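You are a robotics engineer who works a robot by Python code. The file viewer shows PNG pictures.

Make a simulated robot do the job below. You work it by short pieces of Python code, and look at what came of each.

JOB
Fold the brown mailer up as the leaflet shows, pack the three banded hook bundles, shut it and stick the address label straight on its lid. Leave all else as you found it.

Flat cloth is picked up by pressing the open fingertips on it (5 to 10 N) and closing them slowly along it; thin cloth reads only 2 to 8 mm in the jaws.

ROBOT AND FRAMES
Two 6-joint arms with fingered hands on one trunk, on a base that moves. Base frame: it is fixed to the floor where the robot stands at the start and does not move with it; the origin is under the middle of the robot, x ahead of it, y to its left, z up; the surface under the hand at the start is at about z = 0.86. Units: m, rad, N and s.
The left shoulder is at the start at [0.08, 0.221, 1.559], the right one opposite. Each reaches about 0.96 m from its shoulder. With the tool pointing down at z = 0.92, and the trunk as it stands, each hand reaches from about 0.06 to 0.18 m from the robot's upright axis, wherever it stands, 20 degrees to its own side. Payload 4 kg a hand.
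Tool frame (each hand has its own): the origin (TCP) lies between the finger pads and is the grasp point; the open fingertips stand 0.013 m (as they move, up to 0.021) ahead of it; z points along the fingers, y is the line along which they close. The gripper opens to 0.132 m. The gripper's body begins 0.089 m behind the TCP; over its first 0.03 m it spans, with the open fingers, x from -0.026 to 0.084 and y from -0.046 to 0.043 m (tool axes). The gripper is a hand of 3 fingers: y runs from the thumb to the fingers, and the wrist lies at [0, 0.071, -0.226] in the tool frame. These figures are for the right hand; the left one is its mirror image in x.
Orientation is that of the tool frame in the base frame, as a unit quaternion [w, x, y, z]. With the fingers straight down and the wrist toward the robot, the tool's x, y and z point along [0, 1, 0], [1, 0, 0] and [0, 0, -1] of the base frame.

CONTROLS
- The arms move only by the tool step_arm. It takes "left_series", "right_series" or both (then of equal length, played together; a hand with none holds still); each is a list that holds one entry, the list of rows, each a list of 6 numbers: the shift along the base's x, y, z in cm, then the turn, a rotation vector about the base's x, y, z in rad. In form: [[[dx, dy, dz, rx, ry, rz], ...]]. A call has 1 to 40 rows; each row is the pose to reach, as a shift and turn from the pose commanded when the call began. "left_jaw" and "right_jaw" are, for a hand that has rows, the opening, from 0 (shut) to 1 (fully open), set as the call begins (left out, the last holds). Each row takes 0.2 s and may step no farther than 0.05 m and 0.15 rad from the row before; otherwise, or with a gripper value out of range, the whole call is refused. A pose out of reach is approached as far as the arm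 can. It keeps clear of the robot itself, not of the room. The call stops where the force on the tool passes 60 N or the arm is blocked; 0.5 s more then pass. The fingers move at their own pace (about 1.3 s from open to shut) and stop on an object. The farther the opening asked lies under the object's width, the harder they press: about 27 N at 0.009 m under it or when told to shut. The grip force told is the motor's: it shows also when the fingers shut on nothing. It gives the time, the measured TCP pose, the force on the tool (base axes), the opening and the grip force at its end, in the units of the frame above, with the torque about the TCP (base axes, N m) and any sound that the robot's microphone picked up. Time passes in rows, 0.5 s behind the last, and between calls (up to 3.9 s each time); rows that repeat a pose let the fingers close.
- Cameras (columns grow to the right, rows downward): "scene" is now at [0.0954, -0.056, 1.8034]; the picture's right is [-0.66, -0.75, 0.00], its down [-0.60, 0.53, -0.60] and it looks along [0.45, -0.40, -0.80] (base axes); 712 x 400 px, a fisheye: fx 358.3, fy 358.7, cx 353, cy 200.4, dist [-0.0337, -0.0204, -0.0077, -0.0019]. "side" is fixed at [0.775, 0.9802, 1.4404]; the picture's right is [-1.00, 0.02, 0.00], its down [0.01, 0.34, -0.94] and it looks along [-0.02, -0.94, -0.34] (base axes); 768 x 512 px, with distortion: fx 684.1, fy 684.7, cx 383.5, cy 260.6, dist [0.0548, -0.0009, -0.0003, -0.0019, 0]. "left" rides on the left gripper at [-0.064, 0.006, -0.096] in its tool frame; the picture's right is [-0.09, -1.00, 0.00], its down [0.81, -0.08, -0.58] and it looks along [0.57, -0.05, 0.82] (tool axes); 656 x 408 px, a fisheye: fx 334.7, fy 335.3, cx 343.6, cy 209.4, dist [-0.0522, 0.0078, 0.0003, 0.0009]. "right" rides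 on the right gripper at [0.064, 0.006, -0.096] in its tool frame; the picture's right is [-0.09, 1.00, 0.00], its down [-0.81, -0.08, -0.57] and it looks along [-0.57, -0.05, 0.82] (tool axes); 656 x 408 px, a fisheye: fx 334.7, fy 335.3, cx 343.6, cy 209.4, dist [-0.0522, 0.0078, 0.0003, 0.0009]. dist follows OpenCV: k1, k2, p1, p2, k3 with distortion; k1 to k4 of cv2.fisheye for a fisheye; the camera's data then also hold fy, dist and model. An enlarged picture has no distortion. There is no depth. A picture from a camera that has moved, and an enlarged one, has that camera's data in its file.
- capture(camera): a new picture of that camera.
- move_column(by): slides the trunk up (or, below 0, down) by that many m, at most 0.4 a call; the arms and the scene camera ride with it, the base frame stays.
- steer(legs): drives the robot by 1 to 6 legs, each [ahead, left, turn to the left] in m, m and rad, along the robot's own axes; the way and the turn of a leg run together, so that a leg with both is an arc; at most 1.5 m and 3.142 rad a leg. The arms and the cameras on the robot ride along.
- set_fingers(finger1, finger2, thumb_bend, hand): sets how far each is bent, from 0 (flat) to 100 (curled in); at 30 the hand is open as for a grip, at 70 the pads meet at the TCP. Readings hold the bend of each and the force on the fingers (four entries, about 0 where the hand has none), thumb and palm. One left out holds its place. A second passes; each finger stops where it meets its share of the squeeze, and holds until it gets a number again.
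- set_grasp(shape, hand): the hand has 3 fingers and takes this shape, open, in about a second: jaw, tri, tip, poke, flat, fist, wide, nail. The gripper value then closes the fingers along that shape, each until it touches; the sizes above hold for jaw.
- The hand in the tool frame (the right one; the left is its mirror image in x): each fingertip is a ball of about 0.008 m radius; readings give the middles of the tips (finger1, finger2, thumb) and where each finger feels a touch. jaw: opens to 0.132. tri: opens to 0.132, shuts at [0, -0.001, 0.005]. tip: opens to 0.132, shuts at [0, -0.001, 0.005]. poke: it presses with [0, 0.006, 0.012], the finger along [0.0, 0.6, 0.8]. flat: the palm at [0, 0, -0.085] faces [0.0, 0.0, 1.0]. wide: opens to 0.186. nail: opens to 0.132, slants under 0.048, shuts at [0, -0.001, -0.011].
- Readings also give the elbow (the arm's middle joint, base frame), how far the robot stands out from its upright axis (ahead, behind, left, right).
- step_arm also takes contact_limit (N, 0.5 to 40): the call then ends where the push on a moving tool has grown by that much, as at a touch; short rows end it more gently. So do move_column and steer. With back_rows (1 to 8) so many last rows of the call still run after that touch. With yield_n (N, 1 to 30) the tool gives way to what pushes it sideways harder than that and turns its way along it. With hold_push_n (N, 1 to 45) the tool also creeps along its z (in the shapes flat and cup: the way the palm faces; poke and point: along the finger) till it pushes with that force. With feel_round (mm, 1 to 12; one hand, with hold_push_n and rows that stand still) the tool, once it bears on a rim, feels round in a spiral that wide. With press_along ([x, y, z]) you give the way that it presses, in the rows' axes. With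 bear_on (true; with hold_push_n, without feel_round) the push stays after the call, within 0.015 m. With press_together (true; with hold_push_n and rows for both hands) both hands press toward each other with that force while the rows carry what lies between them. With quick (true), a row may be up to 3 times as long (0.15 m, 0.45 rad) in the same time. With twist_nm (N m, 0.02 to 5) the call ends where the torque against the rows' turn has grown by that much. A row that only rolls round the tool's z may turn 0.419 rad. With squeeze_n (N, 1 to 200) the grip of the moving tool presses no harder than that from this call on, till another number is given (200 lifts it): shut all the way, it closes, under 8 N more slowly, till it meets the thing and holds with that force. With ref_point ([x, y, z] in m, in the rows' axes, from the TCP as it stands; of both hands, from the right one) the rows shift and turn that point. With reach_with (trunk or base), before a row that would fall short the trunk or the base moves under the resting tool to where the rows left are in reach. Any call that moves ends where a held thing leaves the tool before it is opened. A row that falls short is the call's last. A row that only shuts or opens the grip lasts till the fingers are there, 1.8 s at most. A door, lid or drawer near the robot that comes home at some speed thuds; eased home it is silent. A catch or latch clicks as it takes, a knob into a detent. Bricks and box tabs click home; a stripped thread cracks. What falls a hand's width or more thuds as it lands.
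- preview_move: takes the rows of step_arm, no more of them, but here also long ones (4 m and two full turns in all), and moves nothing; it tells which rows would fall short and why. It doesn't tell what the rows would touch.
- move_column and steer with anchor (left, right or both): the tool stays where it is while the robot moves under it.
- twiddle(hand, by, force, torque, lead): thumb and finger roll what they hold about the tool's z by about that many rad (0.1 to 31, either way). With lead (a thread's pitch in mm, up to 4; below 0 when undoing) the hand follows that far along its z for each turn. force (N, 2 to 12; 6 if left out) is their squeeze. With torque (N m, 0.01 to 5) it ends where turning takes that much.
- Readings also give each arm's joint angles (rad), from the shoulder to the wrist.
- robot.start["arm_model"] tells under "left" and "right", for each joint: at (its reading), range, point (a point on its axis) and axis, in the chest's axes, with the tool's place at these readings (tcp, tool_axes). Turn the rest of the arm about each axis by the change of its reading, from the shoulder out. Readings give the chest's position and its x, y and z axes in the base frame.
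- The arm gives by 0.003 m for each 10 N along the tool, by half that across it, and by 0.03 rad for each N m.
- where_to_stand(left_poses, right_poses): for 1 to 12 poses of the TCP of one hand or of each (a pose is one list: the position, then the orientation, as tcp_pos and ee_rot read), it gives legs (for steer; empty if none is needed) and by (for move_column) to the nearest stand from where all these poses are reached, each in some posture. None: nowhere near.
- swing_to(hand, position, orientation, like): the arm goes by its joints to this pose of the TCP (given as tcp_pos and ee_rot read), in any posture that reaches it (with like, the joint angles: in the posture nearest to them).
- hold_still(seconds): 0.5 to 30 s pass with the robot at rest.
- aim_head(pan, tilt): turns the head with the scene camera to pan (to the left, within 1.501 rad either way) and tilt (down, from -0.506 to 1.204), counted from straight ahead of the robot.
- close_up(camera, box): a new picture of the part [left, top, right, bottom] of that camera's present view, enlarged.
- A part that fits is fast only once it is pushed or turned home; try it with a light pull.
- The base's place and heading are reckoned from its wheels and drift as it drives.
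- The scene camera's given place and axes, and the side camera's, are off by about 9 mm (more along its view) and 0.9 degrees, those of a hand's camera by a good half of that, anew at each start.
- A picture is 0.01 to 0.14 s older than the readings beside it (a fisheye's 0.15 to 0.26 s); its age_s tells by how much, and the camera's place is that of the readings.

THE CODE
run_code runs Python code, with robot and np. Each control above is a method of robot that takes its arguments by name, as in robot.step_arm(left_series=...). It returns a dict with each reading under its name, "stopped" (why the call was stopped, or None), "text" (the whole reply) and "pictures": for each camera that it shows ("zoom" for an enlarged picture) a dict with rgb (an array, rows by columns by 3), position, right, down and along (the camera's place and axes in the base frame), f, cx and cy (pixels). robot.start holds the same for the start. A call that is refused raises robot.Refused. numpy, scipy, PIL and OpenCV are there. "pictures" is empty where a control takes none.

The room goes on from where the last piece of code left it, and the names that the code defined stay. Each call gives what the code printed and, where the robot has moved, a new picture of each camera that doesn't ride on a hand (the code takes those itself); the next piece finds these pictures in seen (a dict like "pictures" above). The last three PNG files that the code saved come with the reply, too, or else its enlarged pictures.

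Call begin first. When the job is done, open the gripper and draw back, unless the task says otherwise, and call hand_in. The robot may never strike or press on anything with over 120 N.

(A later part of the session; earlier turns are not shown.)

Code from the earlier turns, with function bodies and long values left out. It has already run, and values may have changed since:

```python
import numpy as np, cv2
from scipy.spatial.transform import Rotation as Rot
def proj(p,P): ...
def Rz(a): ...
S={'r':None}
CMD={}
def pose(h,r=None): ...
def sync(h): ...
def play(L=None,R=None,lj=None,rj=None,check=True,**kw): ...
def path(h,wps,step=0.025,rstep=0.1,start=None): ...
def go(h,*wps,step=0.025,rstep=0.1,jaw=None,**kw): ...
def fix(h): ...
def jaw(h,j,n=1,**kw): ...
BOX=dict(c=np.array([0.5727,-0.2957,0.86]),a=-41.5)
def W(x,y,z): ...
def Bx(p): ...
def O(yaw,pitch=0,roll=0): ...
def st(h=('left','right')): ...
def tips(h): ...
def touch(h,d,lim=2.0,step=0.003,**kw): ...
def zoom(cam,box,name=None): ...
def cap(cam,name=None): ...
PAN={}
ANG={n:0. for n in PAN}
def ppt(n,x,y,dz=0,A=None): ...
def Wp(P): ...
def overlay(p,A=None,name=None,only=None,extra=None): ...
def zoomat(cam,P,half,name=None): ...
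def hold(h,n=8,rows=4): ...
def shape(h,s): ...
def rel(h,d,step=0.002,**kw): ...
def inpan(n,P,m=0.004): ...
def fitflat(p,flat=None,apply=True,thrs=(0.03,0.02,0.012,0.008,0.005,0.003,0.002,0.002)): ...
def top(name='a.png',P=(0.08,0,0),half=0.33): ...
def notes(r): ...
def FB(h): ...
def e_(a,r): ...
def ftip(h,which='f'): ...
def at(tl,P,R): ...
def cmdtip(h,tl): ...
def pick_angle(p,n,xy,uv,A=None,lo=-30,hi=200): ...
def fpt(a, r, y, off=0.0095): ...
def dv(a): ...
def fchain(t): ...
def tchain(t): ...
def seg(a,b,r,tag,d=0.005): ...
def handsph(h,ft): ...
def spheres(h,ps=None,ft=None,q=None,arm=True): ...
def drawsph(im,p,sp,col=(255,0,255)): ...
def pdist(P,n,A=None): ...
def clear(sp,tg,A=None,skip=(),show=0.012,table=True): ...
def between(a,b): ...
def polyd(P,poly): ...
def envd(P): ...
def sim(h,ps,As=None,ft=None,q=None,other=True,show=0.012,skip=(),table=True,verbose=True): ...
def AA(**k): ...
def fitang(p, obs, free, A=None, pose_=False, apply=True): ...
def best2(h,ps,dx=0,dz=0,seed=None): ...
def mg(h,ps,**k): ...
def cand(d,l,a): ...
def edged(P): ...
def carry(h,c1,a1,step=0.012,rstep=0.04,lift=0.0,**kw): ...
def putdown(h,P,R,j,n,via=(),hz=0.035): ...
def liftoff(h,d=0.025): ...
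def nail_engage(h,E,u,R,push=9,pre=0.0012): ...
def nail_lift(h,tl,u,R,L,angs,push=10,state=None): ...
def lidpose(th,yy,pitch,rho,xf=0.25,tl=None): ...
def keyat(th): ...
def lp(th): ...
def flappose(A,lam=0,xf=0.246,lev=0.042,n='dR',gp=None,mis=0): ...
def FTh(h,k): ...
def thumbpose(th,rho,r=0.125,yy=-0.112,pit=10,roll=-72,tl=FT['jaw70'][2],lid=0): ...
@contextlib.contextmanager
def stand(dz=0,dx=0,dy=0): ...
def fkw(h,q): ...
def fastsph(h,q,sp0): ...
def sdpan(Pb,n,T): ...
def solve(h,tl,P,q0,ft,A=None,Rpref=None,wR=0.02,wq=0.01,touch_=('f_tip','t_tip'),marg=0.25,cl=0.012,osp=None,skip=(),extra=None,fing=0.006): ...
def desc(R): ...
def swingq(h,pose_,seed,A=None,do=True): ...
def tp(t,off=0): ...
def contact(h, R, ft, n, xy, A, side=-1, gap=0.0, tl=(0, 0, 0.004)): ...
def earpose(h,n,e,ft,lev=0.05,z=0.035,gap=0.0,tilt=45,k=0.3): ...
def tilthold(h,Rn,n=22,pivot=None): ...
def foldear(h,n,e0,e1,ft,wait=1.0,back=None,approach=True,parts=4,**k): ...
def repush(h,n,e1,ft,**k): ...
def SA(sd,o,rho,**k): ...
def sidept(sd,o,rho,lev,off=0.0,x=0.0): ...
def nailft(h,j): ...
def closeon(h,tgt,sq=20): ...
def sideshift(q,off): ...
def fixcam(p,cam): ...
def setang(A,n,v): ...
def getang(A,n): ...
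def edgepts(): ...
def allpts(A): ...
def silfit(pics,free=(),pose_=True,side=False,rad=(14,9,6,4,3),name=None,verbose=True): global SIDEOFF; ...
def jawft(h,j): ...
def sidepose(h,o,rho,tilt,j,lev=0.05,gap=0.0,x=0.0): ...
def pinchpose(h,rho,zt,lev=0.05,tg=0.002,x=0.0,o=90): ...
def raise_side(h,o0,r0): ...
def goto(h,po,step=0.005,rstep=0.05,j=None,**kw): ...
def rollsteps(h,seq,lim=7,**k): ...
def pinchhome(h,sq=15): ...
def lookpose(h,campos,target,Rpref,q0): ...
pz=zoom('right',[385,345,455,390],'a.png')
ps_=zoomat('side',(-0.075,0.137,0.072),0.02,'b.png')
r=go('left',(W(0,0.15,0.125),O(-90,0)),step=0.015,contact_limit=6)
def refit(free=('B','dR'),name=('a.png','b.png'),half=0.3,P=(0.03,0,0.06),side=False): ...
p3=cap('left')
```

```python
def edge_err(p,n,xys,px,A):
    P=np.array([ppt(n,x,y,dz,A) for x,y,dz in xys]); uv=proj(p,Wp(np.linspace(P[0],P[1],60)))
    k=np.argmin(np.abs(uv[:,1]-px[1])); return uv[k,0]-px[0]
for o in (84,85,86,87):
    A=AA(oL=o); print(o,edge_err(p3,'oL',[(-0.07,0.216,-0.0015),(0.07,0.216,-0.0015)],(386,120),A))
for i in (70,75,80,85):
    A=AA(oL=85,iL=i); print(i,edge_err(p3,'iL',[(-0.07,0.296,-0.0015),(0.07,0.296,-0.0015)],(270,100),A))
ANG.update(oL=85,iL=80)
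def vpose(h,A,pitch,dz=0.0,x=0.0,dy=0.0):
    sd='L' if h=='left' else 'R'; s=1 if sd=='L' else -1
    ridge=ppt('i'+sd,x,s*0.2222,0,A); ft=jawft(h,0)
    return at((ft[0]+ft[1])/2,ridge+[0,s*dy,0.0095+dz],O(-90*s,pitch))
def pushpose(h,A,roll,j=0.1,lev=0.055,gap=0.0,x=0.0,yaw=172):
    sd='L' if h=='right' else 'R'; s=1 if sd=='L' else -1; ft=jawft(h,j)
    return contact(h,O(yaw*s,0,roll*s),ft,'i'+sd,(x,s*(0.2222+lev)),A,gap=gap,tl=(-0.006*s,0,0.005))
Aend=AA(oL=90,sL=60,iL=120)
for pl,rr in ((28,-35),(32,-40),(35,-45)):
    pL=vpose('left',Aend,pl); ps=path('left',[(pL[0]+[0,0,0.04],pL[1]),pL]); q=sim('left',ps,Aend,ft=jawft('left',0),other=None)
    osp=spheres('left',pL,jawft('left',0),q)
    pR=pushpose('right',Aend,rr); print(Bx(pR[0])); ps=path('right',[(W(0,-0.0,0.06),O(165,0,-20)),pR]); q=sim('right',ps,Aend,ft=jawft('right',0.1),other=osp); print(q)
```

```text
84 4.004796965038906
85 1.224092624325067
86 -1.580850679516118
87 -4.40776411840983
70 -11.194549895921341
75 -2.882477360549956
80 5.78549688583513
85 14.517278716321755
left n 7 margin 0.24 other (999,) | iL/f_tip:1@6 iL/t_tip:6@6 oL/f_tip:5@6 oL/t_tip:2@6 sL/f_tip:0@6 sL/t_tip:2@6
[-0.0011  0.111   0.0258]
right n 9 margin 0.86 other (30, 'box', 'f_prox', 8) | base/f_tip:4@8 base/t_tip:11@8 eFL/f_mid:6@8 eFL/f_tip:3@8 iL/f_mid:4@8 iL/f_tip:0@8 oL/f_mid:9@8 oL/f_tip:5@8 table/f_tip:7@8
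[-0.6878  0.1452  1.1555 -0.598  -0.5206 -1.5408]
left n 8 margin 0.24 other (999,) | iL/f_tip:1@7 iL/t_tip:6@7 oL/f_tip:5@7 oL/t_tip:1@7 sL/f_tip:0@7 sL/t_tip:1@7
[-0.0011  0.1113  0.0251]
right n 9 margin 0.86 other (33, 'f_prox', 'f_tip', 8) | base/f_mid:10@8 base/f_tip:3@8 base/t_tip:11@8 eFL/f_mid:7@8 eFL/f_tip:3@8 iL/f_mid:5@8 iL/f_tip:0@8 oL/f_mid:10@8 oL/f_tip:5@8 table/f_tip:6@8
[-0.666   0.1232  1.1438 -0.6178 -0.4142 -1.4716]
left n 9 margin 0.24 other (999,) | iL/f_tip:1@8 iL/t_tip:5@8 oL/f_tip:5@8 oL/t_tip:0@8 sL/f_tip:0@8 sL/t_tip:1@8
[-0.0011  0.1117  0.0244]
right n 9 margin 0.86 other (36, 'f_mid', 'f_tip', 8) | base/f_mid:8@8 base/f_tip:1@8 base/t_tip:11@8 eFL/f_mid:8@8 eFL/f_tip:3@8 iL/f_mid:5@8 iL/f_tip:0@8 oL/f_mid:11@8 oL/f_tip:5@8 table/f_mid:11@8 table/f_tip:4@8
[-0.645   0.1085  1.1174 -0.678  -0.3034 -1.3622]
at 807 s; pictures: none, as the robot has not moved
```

```python
ANG.update(oL=85.4,iL=76.7); A0=dict(ANG)
pL=vpose('left',A0,28); up=(pL[0]+[0,0,0.02],pL[1])
ps=path('left',[up],step=0.015); sim('left',ps,A0,ft=jawft('left',0.4))
play(L=ps,lj=0.0,squeeze_n=200); fix('left'); print(tips('left'))
r=touch('left',[0,0,-0.026],lim=3.0); st('left'); print(tips('left'), ppt('iL',0,0.2222,0,A0))
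pR=pushpose('right',A0,-35,lev=0.048,gap=0.008)
ps=path('right',[(W(0,-0.04,0.06),O(162,0,-10)),pR],step=0.015); q=sim('right',ps,A0,ft=jawft('right',0.1))
cap('left','a.png'); zoomat('side',(0,0.14,0.07),0.08,'b.png')
```

```text
left n 5 margin 0.25 other (71, 'wj', 'wj', 0) | 
[[-0.012   0.1136  0.1217]
 [ 0.0121  0.1173  0.1203]
 [-0.0008  0.1776  0.0898]]
STOP stopped in row 9 (left hand): the force on the tool changed by as much as was asked; the commanded pose now lies on the row's line, as far along as the tool got
left B [-0.0019  0.1514  0.0911] cmd-meas [0. 0. 0.] F_B [-0.5 -0.9  3.7] op 0.0 g 6.6 ff [3.0, 2.2, 0.1, 0.1, 3.3, 0.1]
[[-0.0133  0.1425  0.0895]
 [ 0.0098  0.1435  0.0915]
 [-0.0024  0.1534  0.0873]] [0.     0.1415 0.0803]
right n 13 margin 0.83 other (33, 'f_tip', 'f_tip', 12) | iL/f_tip:8@12
at 812 s; pictures: scene, side, a.png, b.png
```

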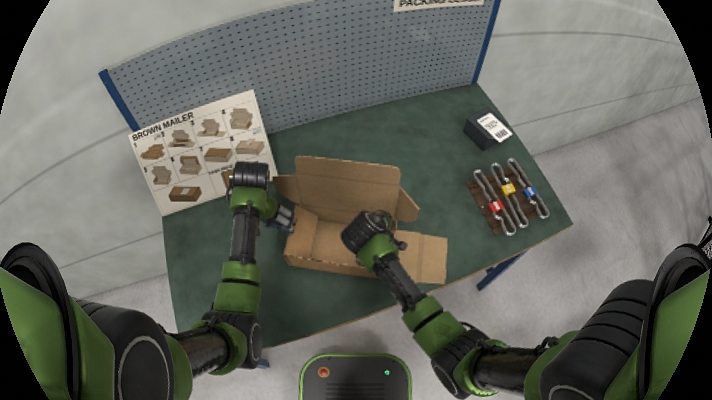

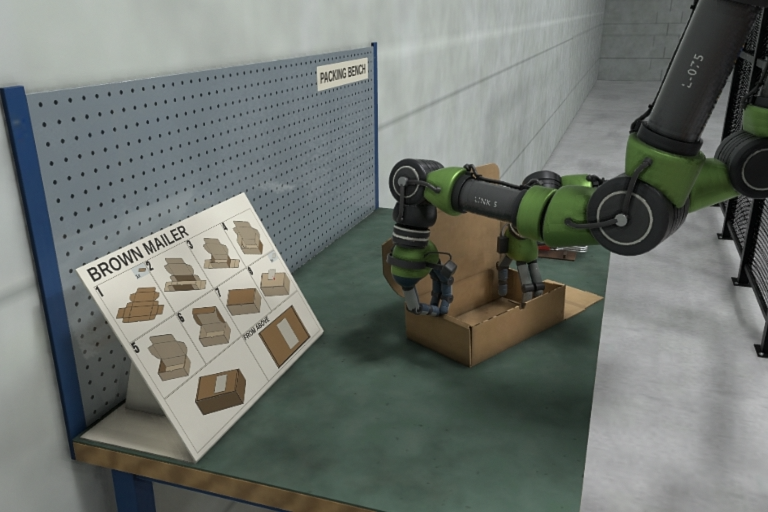

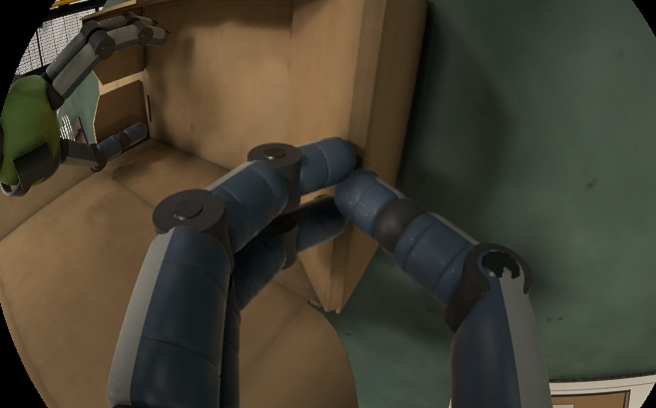

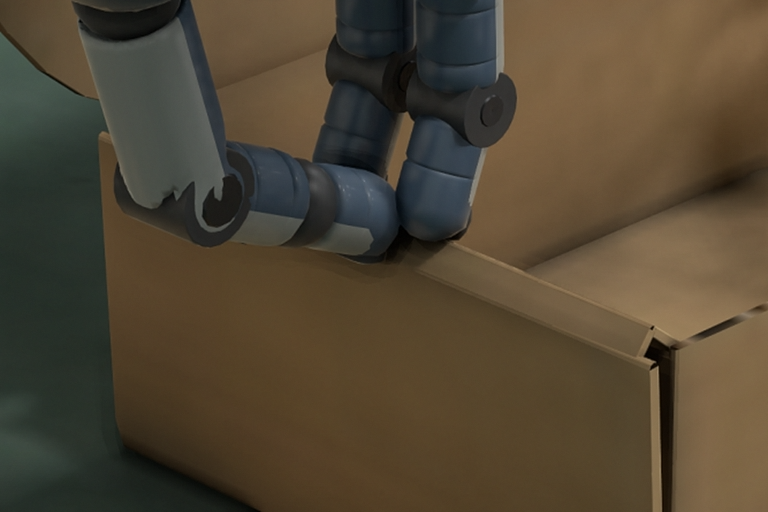

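```python
def vpose(h,A,pitch,j=0.0,dz=0.0,x=0.0,dy=0.0):
    sd='L' if h=='left' else 'R'; s=1 if sd=='L' else -1
    ridge=ppt('i'+sd,x,s*0.2222,0,A); ft=jawft(h,j)
    return at((ft[0]+ft[1])/2,ridge+[0,s*dy,0.0095+dz],O(-90*s,pitch))
rel('left',[0,0,0.008],step=0.004)
pa=vpose('left',A0,40,0.065,dz=0.012,dy=0.003); pb=vpose('left',A0,52,0.065,dz=0.005,dy=0.001)
ps=path('left',[pa,pb],step=0.006,rstep=0.06); q=sim('left',ps,A0,ft=jawft('left',0.065))
if q is not None:
    play(L=ps,lj=0.065,contact_limit=4); fix('left')
    r=touch('left',[0,0,-0.012],lim=2.0); st('left'); print(tips('left'))
    pR=pushpose('right',A0,-35,lev=0.048,gap=0.008)
    ps=path('right',[(W(0,-0.04,0.06),O(162,0,-10)),pR],step=0.015); q=sim('right',ps,A0,ft=jawft('right',0.1))
    play(R=ps,rj=0.1,contact_limit=5); fix('right'); st(); print(tips('right'))
cap('right','a.png'); zoomat('side',(0,0.14,0.07),0.08,'b.png'); cap('left','c.png')
```

```text
left n 8 margin 0.38 other (155, 'fore', 'wj', 0) | iL/f_tip:6@7 iL/t_tip:9@7 oL/f_tip:10@7 oL/t_tip:3@7 sL/f_tip:5@7 sL/t_tip:4@7
STOP stopped in row 4 (left hand): the force on the tool changed by as much as was asked; the commanded pose now lies on the row's line, as far along as the tool got
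left B [0.0019 0.1527 0.0824] cmd-meas [0. 0. 0.] F_B [-0.5 -0.7  1.6] op 0.0102 g 0.0 ff [1.0, 0.6, 0.0, 0.0, 0.1, 0.0]
[[-0.0103  0.141   0.0899]
 [ 0.0139  0.1413  0.0893]
 [ 0.001   0.1581  0.0694]]
right n 13 margin 0.83 other (32, 'f_tip', 'f_tip', 12) | iL/f_tip:8@12
left B [0.0017 0.1527 0.0826] cmd-meas [ 0.0002 -0.0001 -0.0002] F_B [0.1 0.1 2.6] op 0.0092 g 0.1 ff [1.0, 1.4, 0.0, 0.1, 0.0, 0.0]
right B [-0.0008  0.0854  0.0633] cmd-meas [-0.0003 -0.0004  0.    ] F_B [ 0.5  0.6 -0.2] op 0.0134 g 0.0 ff [0.0, 0.0, 0.0, 0.0, 0.1, 0.0]
[[-0.0162  0.0801  0.0521]
 [-0.013   0.0998  0.0655]
 [ 0.0151  0.0856  0.0606]]
at 825 s; pictures: scene, side, a.png, b.png, c.png
```

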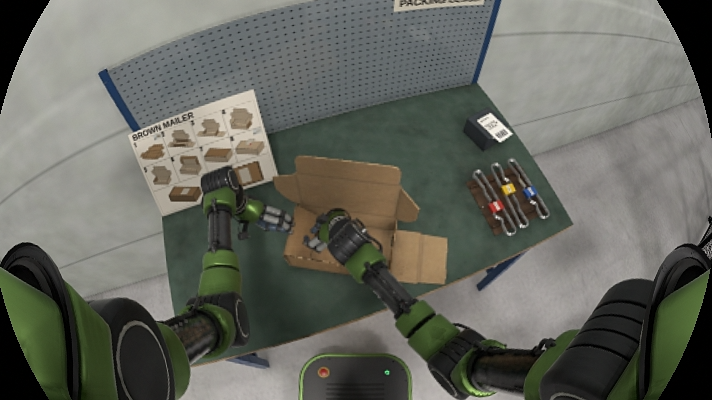

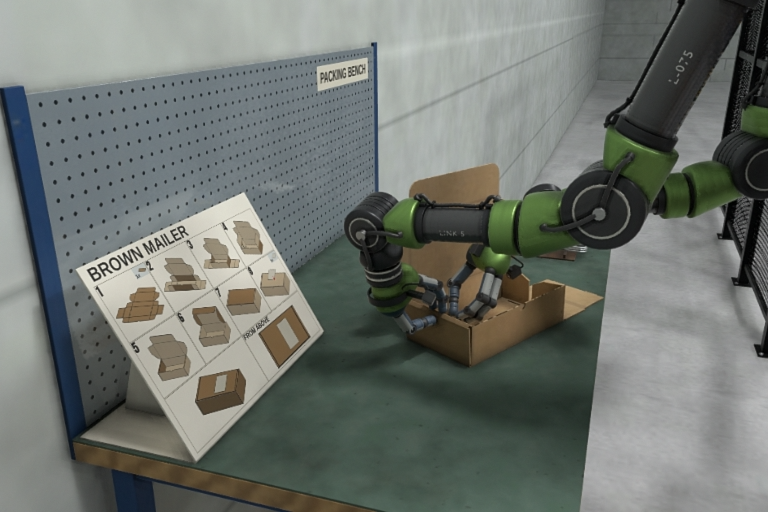

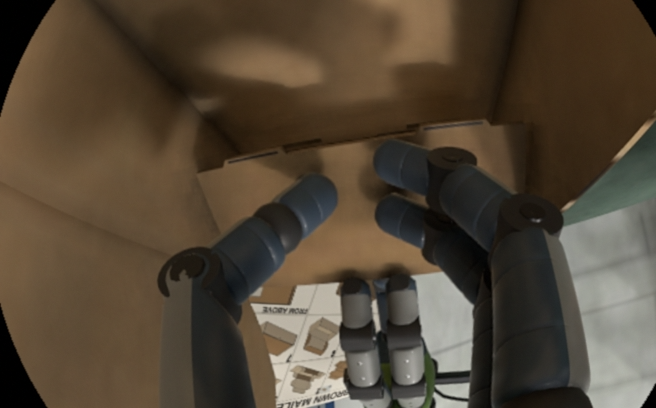

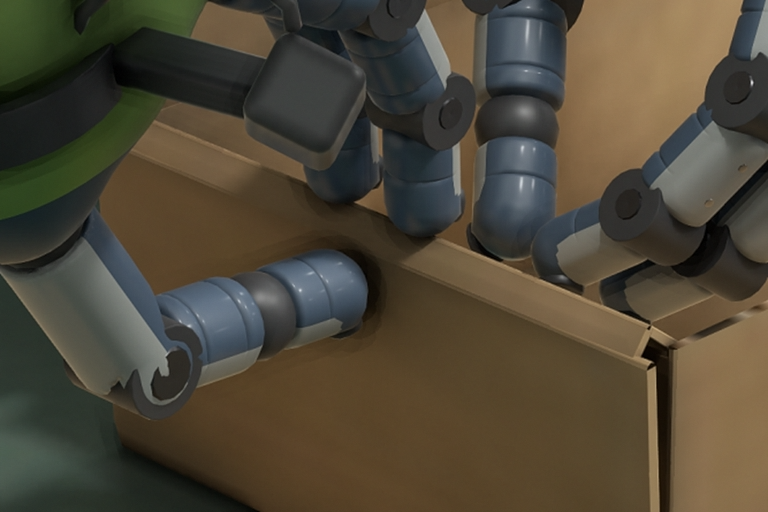

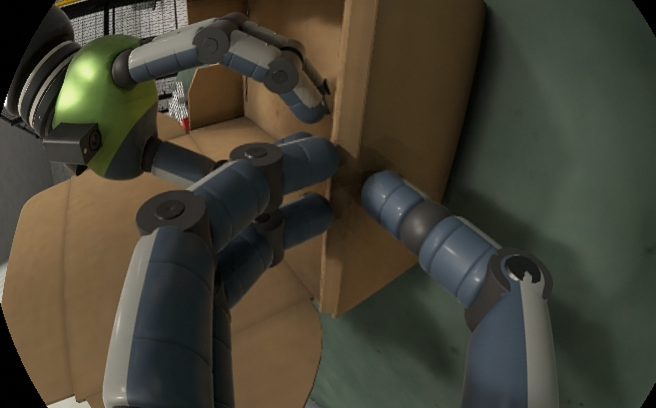

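```python
BOX['c']=W(0,0.0065,0); ANG.update(oL=90,sL=60,iL=72)
for i in (72,84,96,106,113,118):
    A=AA(iL=i); po=pushpose('right',A,-35,lev=0.05,gap=0.0)
    r=goto('right',po,step=0.004,contact_limit=7); print(i,Bx(pose('right')[0]),FB('right').round(1),FB('left').round(1),r['left_finger forces'],r['right_finger forces'])
    if r['stopped']: break
print(tips('right')); print(tips('left'))
cap('right','a.png'); zoomat('side',(0,0.14,0.05),0.12,'b.png'); zoomat('right',(0.04,0.134,0.005),0.03,'c.png')
```

```text
72 [-0.0016  0.0833  0.057 ] [ 1.2 -0.4  2. ] [ 1.1 -1.1  2.9] [1.1, 0.8, 0.0, 0.0, 0.0, 0.0] [0.1, 2.2, 0.0, 0.0, 0.1, 0.0]
84 [-0.0014  0.087   0.0497] [ 0.8 -0.2  1.1] [ 0.1 -1.4  1.8] [1.3, 1.2, 0.0, 0.0, 0.0, 0.0] [0.0, 0.9, 0.0, 0.1, 0.1, 0.0]
96 [-0.0015  0.0965  0.0408] [-0.6 -1.   0.3] [-0.1 -0.2  1.8] [0.9, 0.9, 0.0, 0.0, 0.0, 0.1] [0.0, 1.2, 0.0, 0.0, 0.0, 0.0]
106 [-0.0022  0.1023  0.0375] [ 0.4 -1.   1.3] [ 0.6 -0.5  1.3] [0.5, 0.6, 0.0, 0.0, 0.4, 0.1] [0.0, 1.3, 0.0, 0.1, 0.0, 0.0]
113 [-0.0016  0.1057  0.0326] [-0.7 -0.3 -0.1] [-0.4  1.3  1.1] [0.0, 0.4, 0.0, 0.1, 1.8, 0.1] [0.1, 1.2, 0.0, 0.0, 0.0, 0.0]
118 [-0.001   0.1096  0.0307] [-0.  -2.   1.4] [0.6 0.5 0.2] [0.2, 0.2, 0.0, 0.0, 0.9, 0.0] [0.0, 1.4, 0.1, 0.1, 0.1, 0.0]
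[[-0.0164  0.1043  0.0196]
 [-0.0147  0.1245  0.0339]
 [ 0.0149  0.1099  0.0279]]
[[-0.0122  0.1345  0.0898]
 [ 0.0119  0.1341  0.09  ]
 [ 0.0003  0.1525  0.0688]]
at 832 s; pictures: scene, side, a.png, b.png, c.png
```

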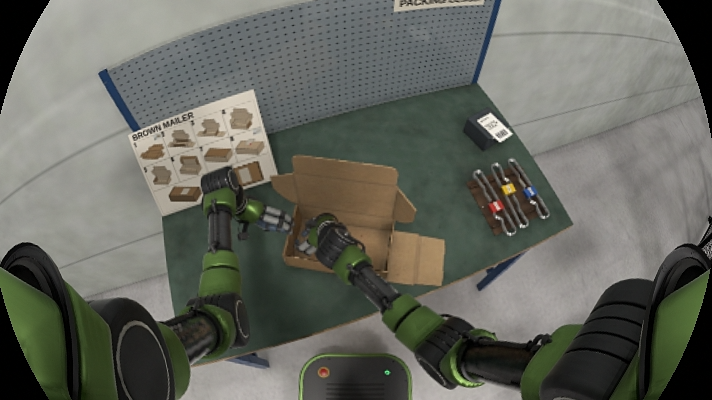

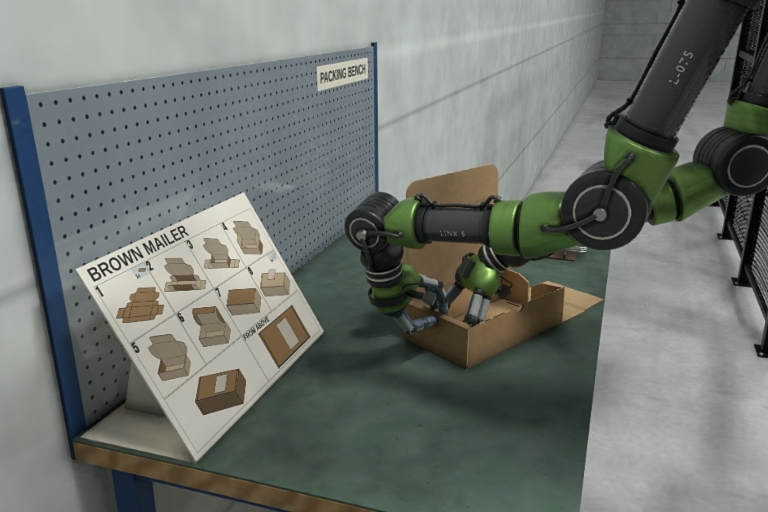

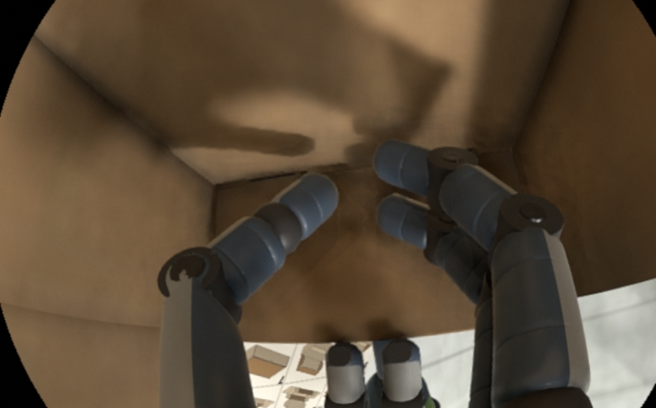

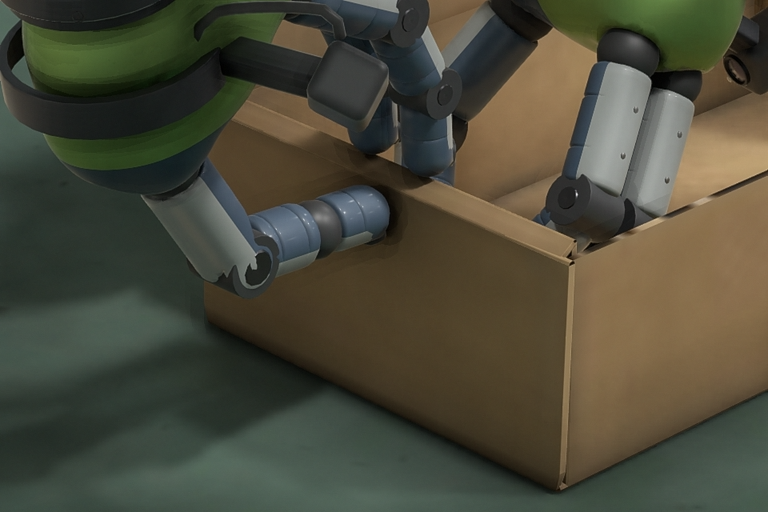

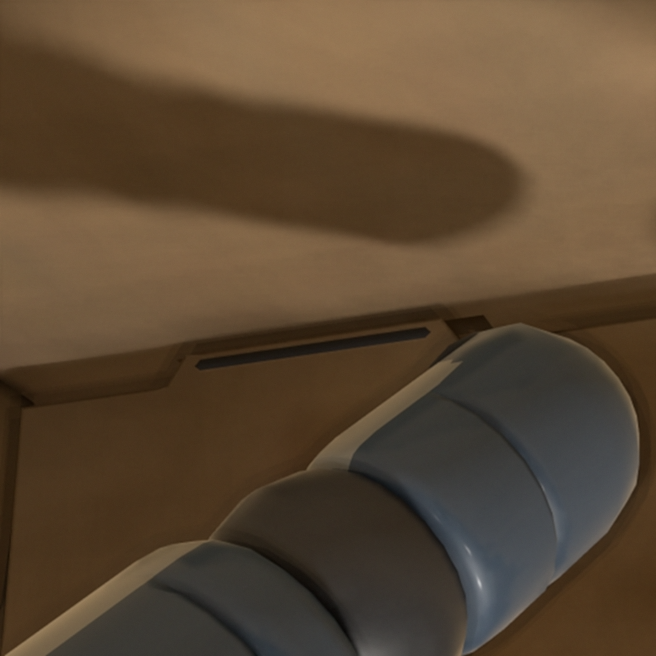

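```python
r=rel('left',[0,0,-0.002],step=0.001); print(FB('left').round(1),r['left_finger forces'])
r=rel('right',[0.011,0,0],step=0.003); print(FB('right').round(1))
for k in range(4):
    r=rel('right',[0,0.002,0],step=0.001); print(tips('right')[1],FB('right').round(1),FB('left').round(1),r['left_finger forces'],r['right_finger forces'])
    if r['right_finger forces'][1]>4.5: break
cap('right','a.png'); zoomat('side',(0,0.14,0.05),0.12,'b.png'); zoomat('right',(0.04,0.134,0.005),0.03,'c.png')
```

```text
[-1.1  0.4  1.8] [0.9, 1.1, 0.0, 0.0, 1.2, 0.0]
[-0.4 -1.2 -0.8]
[-0.0031  0.1279  0.0353] [ 0.6 -1.6  0. ] [0.1 0.  3.5] [1.3, 1.7, 0.0, 0.1, 1.4, 0.0] [0.0, 1.6, 0.0, 0.0, 0.0, 0.0]
[-0.0047  0.1283  0.0336] [ 0.7 -1.7  0.6] [0.9 1.8 2.9] [1.4, 1.3, 0.0, 0.0, 3.6, 0.0] [0.0, 2.1, 0.1, 0.0, 0.0, 0.0]
[-0.0035  0.1276  0.0347] [ 0.7 -4.2  1.4] [-0.7  2.6  3.9] [1.2, 1.7, 0.0, 0.0, 2.6, 0.0] [0.0, 3.8, 0.0, 0.0, 0.0, 0.0]
[-0.0037  0.1293  0.0341] [ 0.5 -7.   0.5] [-0.2  4.4  3.4] [1.2, 1.6, 0.0, 0.0, 5.5, 0.1] [0.1, 6.9, 0.1, 0.0, 0.0, 0.1]
at 838 s; pictures: scene, side, a.png, b.png, c.png
```

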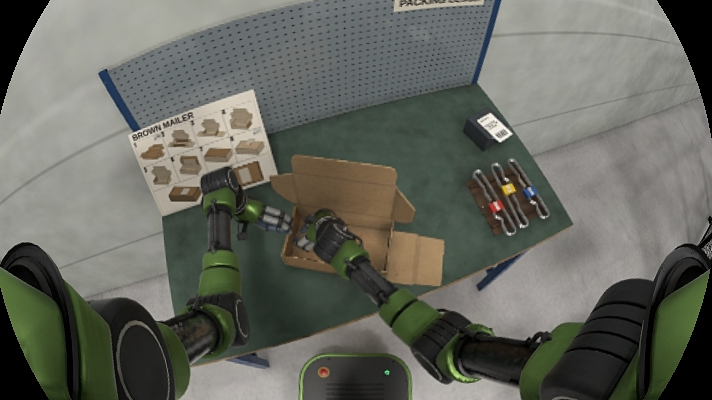

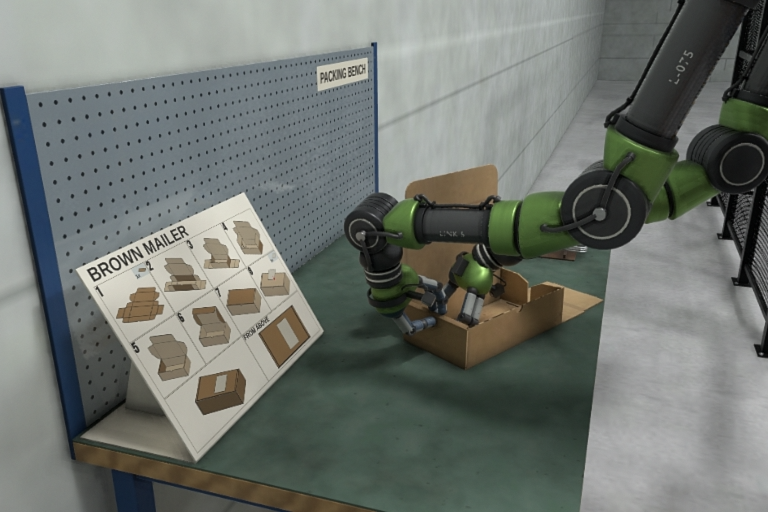

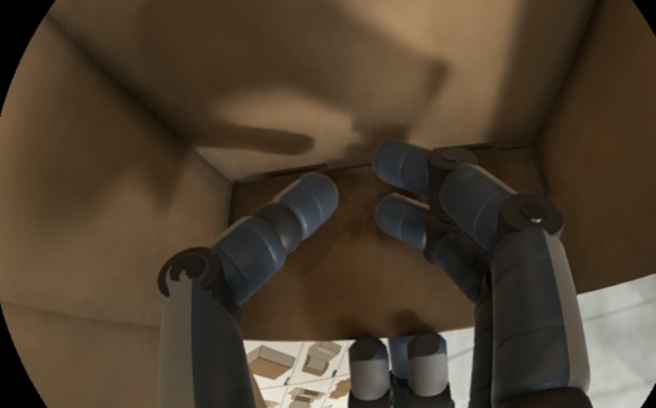

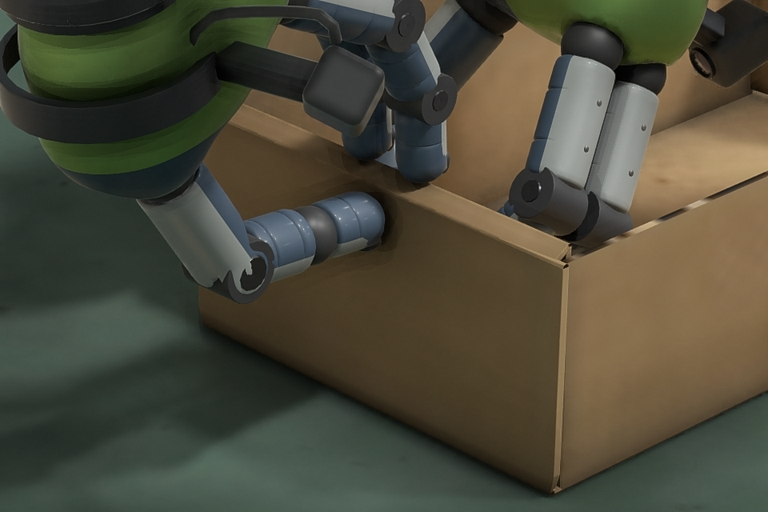

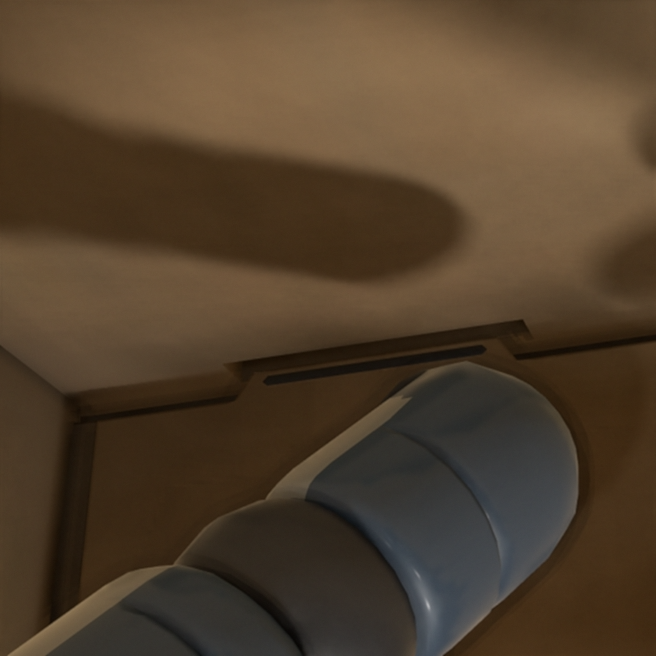

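```python
def both(dl,dr,n=2,**kw):
    Rb=Rz(BOX['a']); (pl,Rl),(pr,Rr)=CMD['left'],CMD['right']
    return play(L=[(pl+Rb@np.array(dl)*(k+1)/n,Rl) for k in range(n)],R=[(pr+Rb@np.array(dr)*(k+1)/n,Rr) for k in range(n)],check=False,**kw)
for k in range(7):
    r=both([0,0,-0.002],[0,0,-0.0005]); print(tips('left')[0],FB('left').round(1),FB('right').round(1),r['left_finger forces'],r['right_finger forces'][1])
    if 'click' in r['text'] or FB('left')[2]>24: break
cap('right','a.png'); zoomat('side',(0,0.14,0.05),0.12,'b.png'); zoomat('right',(0.04,0.134,0.005),0.03,'c.png')
```

```text
[-0.0121  0.1381  0.0864] [0.2 7.  4.5] [-0.5 -9.5  3.8] [1.7, 1.6, 0.0, 0.0, 7.7, 0.1] 8.9
[-0.0118  0.1372  0.0848] [0.1 4.7 9. ] [ 0.6 -7.3  2.4] [2.8, 3.0, 0.0, 0.0, 5.4, 0.0] 7.6
[-0.0119  0.136   0.086 ] [ 0.1  5.5 12. ] [ -0.  -10.2   5.2] [3.4, 4.2, 0.1, 0.0, 7.9, 0.0] 10.6
[-0.0111  0.1364  0.0851] [-3.2  5.6 16. ] [ 0.1 -7.4  2.7] [5.4, 5.3, 0.0, 0.0, 10.2, 0.0] 8.6
[-0.0108  0.1366  0.0846] [-3.6  4.6 19.2] [-0.5 -9.   4.1] [6.8, 7.6, 0.0, 0.0, 12.1, 0.0] 9.0
[-0.0105  0.1371  0.0827] [-2.7  6.3 23. ] [ -0.  -10.1   3.9] [8.7, 10.2, 0.0, 0.0, 17.7, 0.0] 9.1
[-0.0101  0.1367  0.0814] [-2.5  5.9 27.2] [ 1.8 -6.   1.8] [10.6, 12.2, 0.0, 0.0, 19.9, 0.1] 6.0
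at 845 s; pictures: scene, side, a.png, b.png, c.png
```

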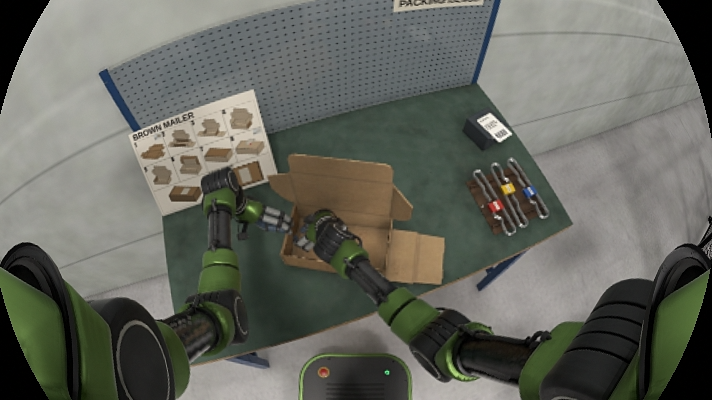

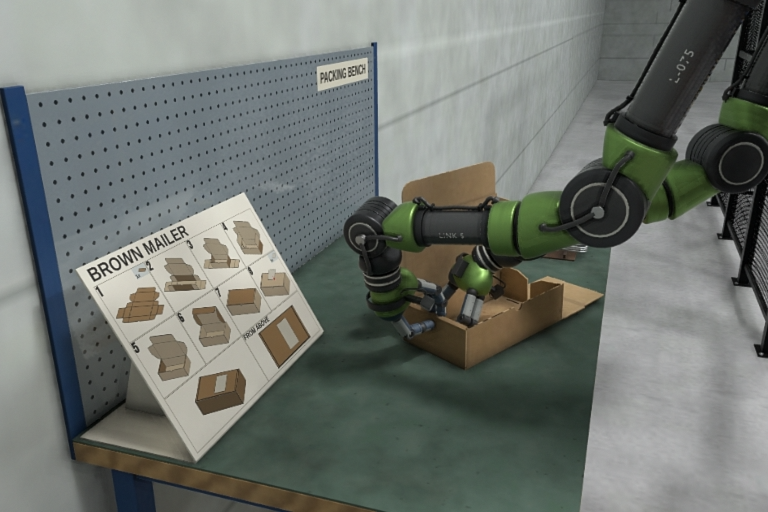

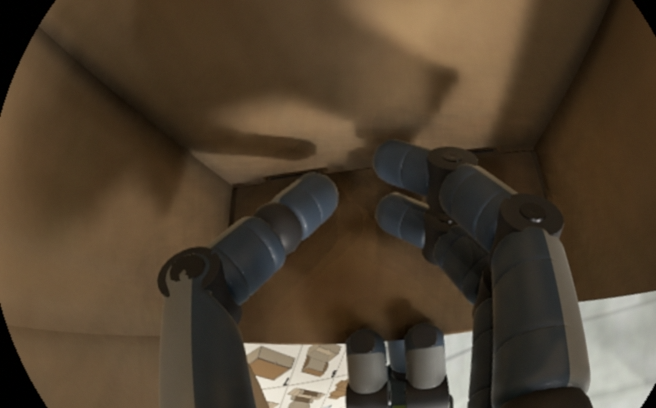

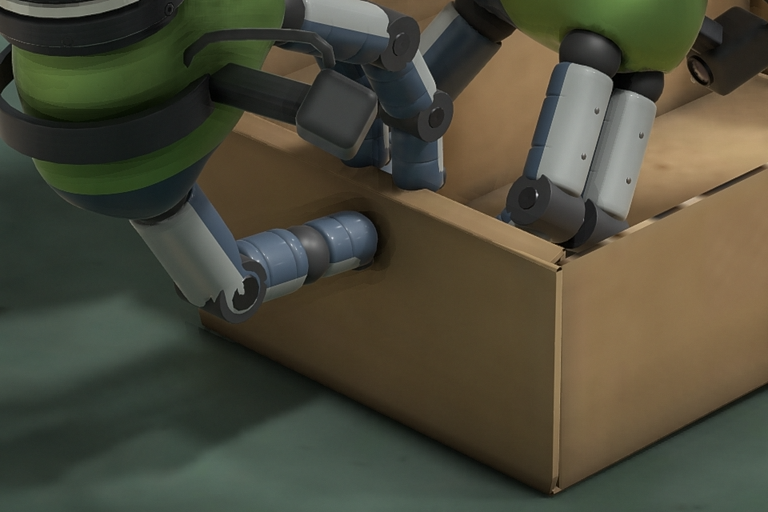

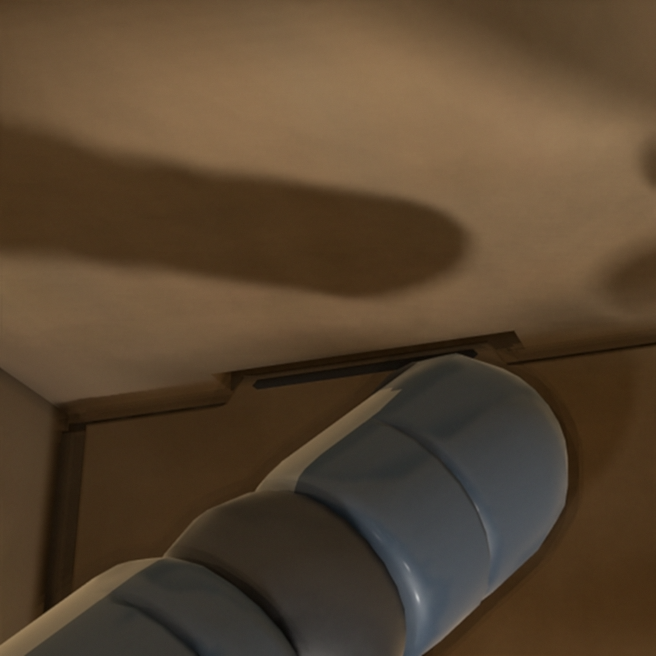

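```python
def touches(h):
    p,R=pose(h); t=S['r'].get(h+'_touch'); 
    return None if t is None else [None if (v is None or len(v)!=3) else Bx(p+R@np.array(v)).round(4) for v in t]
print(tips('left')); print(S['r'].get('left_touch')); print(touches('left')); print(tips('right')); print(S['r'].get('right_touch'),touches('right')); st()
print(Rot.from_matrix(Rz(BOX['a']).T@pose('left')[1]@CMD['left'][1].T@Rz(BOX['a'])).as_rotvec()*57.3)
zoomat('side',(-0.075,0.14,0.072),0.02,'a.png'); zoomat('left',(0,0.137,0.078),0.03,'b.png')
```

```text
[[-0.0101  0.1367  0.0814]
 [ 0.0135  0.1373  0.0821]
 [ 0.0016  0.1552  0.0612]]
[[-0.0109, 0.0106, 0.0054], [0.0114, 0.0103, 0.0033], [-0.003, -0.0141, 0.0135]]
[array([-0.0089,  0.1393,  0.0792]), array([0.0134, 0.141 , 0.0804]), array([-0.0008,  0.1482,  0.0549])]
[[-0.0066  0.1103  0.0189]
 [-0.0031  0.1302  0.0334]
 [ 0.0247  0.1159  0.0274]]
[None, [-0.0166, 0.0132, 0.0148], None] [None, array([-0.0012,  0.1394,  0.0275]), None]
left B [0.0021 0.15   0.0743] cmd-meas [-0.0002 -0.0038 -0.0079] F_B [-2.5  5.9 27.2] op 0.0094 g 0.0 ff [10.6, 12.2, 0.0, 0.0, 19.9, 0.1]
right B [0.0088 0.1157 0.0301] cmd-meas [ 0.0011  0.0017 -0.0022] F_B [ 1.8 -6.   1.8] op 0.0131 g 0.1 ff [0.0, 6.0, 0.0, 0.0, 0.0, 0.1]
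[ 0.423  -0.3135 -0.1425]
at 845 s; pictures: a.png, b.png
```

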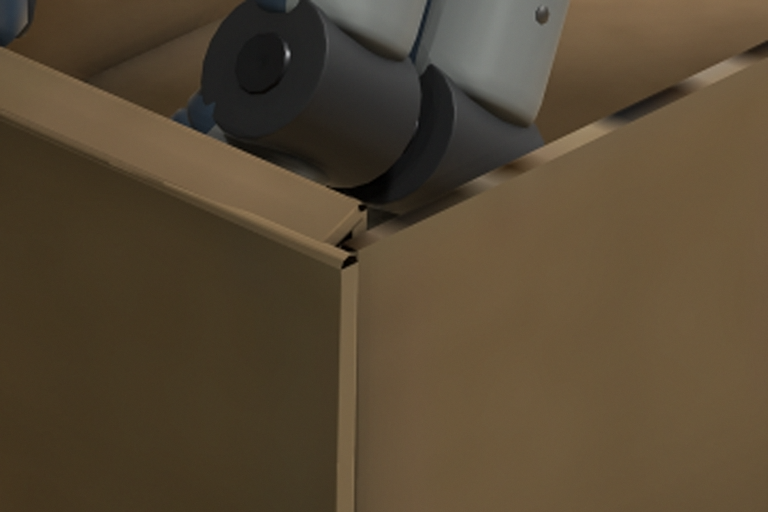

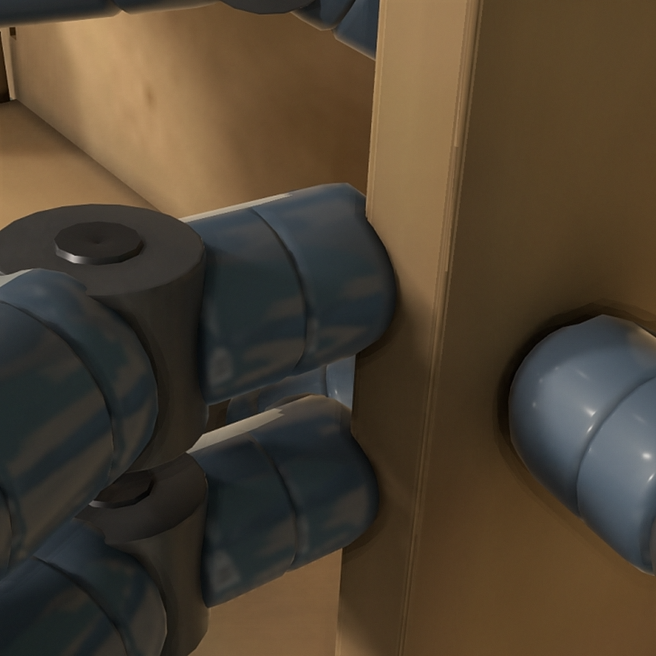

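```python
BOX['c']=W(0,0.0055,0)
def rep(r): print(tips('left')[[0,2]].round(4).tolist(),FB('left').round(1),FB('right').round(1),r['left_finger forces'],r['right_finger forces'][1])
r=both([0,0,-0.0],[0,-0.001,0]); rep(r)
r=both([0,0.001,0.008],[0,0,0],n=4); rep(r)
r=both([0,0.001,0.009],[0,0,0],n=4); rep(r)
r=jaw('left',0.035,n=2); rep(r)
print(touches('left'),touches('right'))
zoomat('left',(0,0.137,0.078),0.03,'a.png'); zoomat('right',(0.04,0.134,0.005),0.03,'b.png')
```

```text
[[-0.0101, 0.1314, 0.0814], [0.0016, 0.15, 0.0613]] [-1.4  6.1 26.7] [ 1.6 -3.5  1.1] [11.6, 12.6, 0.0, 0.0, 20.9, 0.0] 4.0
[[-0.0123, 0.1359, 0.0841], [0.0008, 0.1531, 0.062]] [ 0.1  4.7 13.4] [-1.9 -4.1  2.2] [9.1, 9.9, 0.0, 0.0, 19.3, 0.1] 3.6
[[-0.0121, 0.1395, 0.0862], [-0.0006, 0.1508, 0.0725]] [1.7 5.7 3. ] [-1.5 -4.8  0.5] [2.2, 4.3, 0.0, 0.1, 7.4, 0.0] 4.9
[[-0.0122, 0.139, 0.0849], [0.0001, 0.1499, 0.0734]] [2.2 5.2 2.2] [-1.  -4.7 -0.6] [0.9, 2.7, 0.1, 0.0, 2.6, 0.0] 4.4
[array([-0.0124,  0.136 ,  0.0799]), array([0.0113, 0.1355, 0.0796]), array([-0.0032,  0.1418,  0.0684])] [None, array([-0.0013,  0.1321,  0.0249]), None]
at 849 s; pictures: scene, side, a.png, b.png
```

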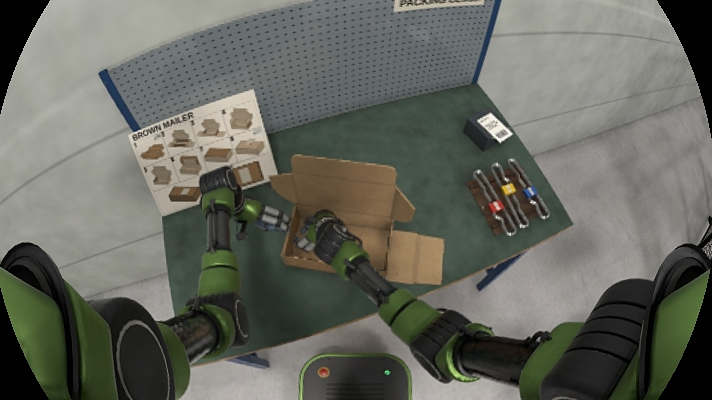

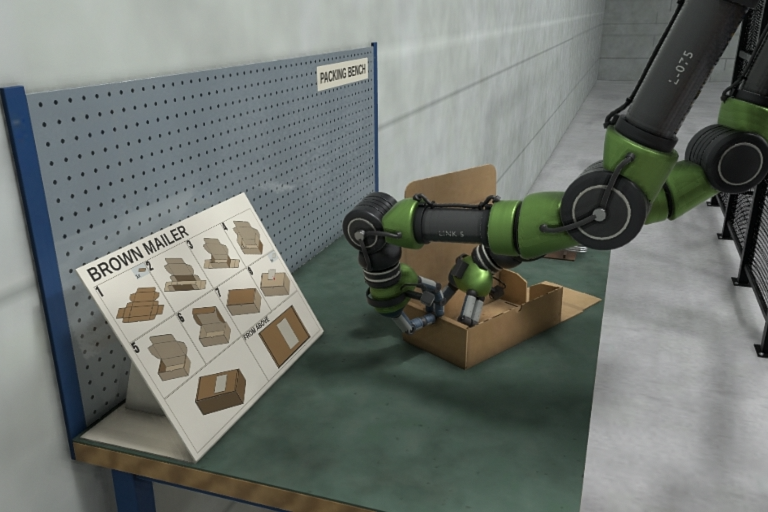

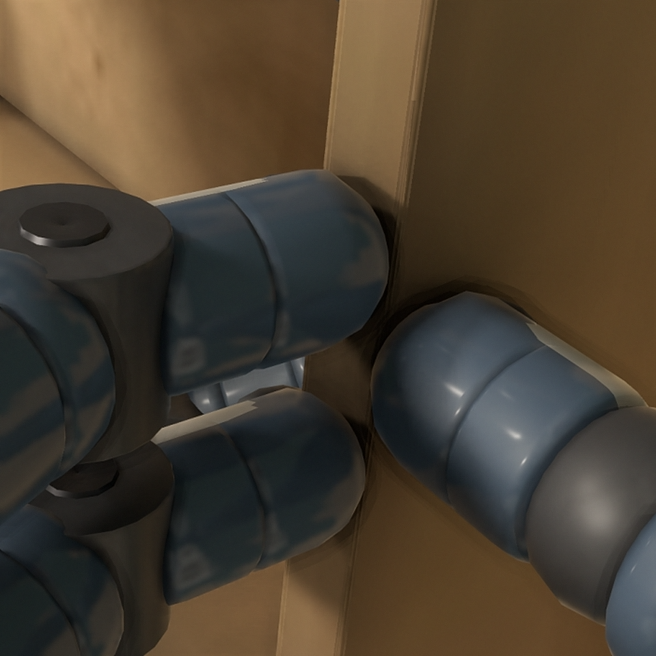

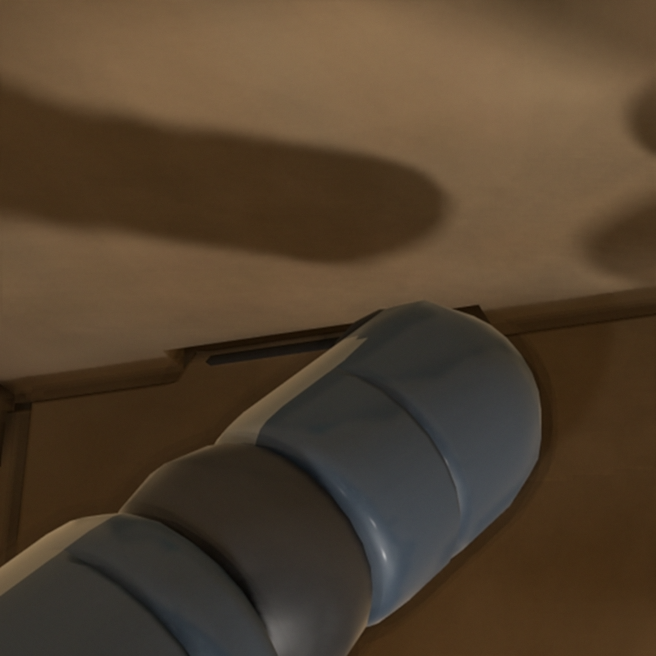

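```python
for k in range(10):
    r=both([0,0,-0.002],[0,0,-0.0002]); rep(r)
    if 'click' in r['text'] or FB('left')[2]>34: break
print(touches('left'),touches('right'))
zoomat('left',(0,0.137,0.078),0.03,'a.png'); zoomat('right',(0.04,0.134,0.005),0.03,'b.png'); zoomat('side',(-0.075,0.14,0.072),0.02,'c.png')
```

```text
[[-0.012, 0.1389, 0.0844], [-0.0009, 0.1507, 0.0733]] [0.1 5.6 4. ] [-1.8 -7.8  1. ] [3.0, 1.9, 0.0, 0.1, 2.7, 0.1] 7.0
[[-0.0115, 0.139, 0.0865], [0.0001, 0.1518, 0.0742]] [-1.6  4.5  7.6] [ 0.  -4.8 -1.6] [4.7, 4.2, 0.0, 0.0, 1.5, 0.0] 5.2
[[-0.0121, 0.1389, 0.0858], [0.0004, 0.1505, 0.0744]] [-0.9  6.4 12.5] [ 0.2 -6.6 -0.3] [7.0, 7.1, 0.0, 0.0, 0.8, 0.0] 6.4
[[-0.0121, 0.138, 0.0845], [0.0004, 0.1495, 0.0731]] [-0.1  6.6 14.9] [-0.3 -6.3 -0.4] [8.4, 8.4, 0.0, 0.1, 0.2, 0.0] 6.1
[[-0.0123, 0.1371, 0.0854], [0.0004, 0.1498, 0.0726]] [ 0.   8.1 18.6] [-0.6 -5.7 -0.7] [10.3, 9.9, 0.0, 0.0, 0.2, 0.1] 6.4
  > stopped in row 2 (left hand): the held thing left the tool; the commanded pose is now the measured one
STOP stopped in row 2 (left hand): the held thing left the tool; the commanded pose is now the measured one
[[-0.0107, 0.1385, 0.0855], [0.0019, 0.1511, 0.0726]] [-2.7  1.8  7.5] [ 0.5 -1.5 -0.6] [3.8, 3.8, 0.0, 0.1, 0.1, 0.0] 1.4
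[[-0.0099, 0.1378, 0.0855], [0.0018, 0.1515, 0.0723]] [-0.6  2.1  9.1] [ 0.5 -1.  -0.3] [5.1, 4.9, 0.1, 0.1, 0.1, 0.0] 1.1
[[-0.0109, 0.1369, 0.0844], [0.0011, 0.1516, 0.0709]] [-1.8  3.1 14.1] [-1.9 -1.9  0.9] [6.8, 6.8, 0.0, 0.0, 0.1, 0.1] 2.4
[[-0.0107, 0.1384, 0.0858], [0.0009, 0.1538, 0.0711]] [-0.3  4.  15.3] [-1.1 -2.1 -0.2] [7.9, 7.7, 0.0, 0.0, 0.0, 0.0] 2.0
[[-0.0102, 0.1396, 0.0854], [0.0015, 0.1549, 0.0706]] [-2.7  5.1 18.8] [-0.2 -2.2  0.7] [9.8, 9.6, 0.1, 0.0, 0.1, 0.0] 2.1
[array([-0.0102,  0.138 ,  0.0802]), array([0.013 , 0.1365, 0.0803]), None] [None, array([-0.0023,  0.1318,  0.0245]), None]
at 858 s; pictures: scene, side, a.png, b.png, c.png
```

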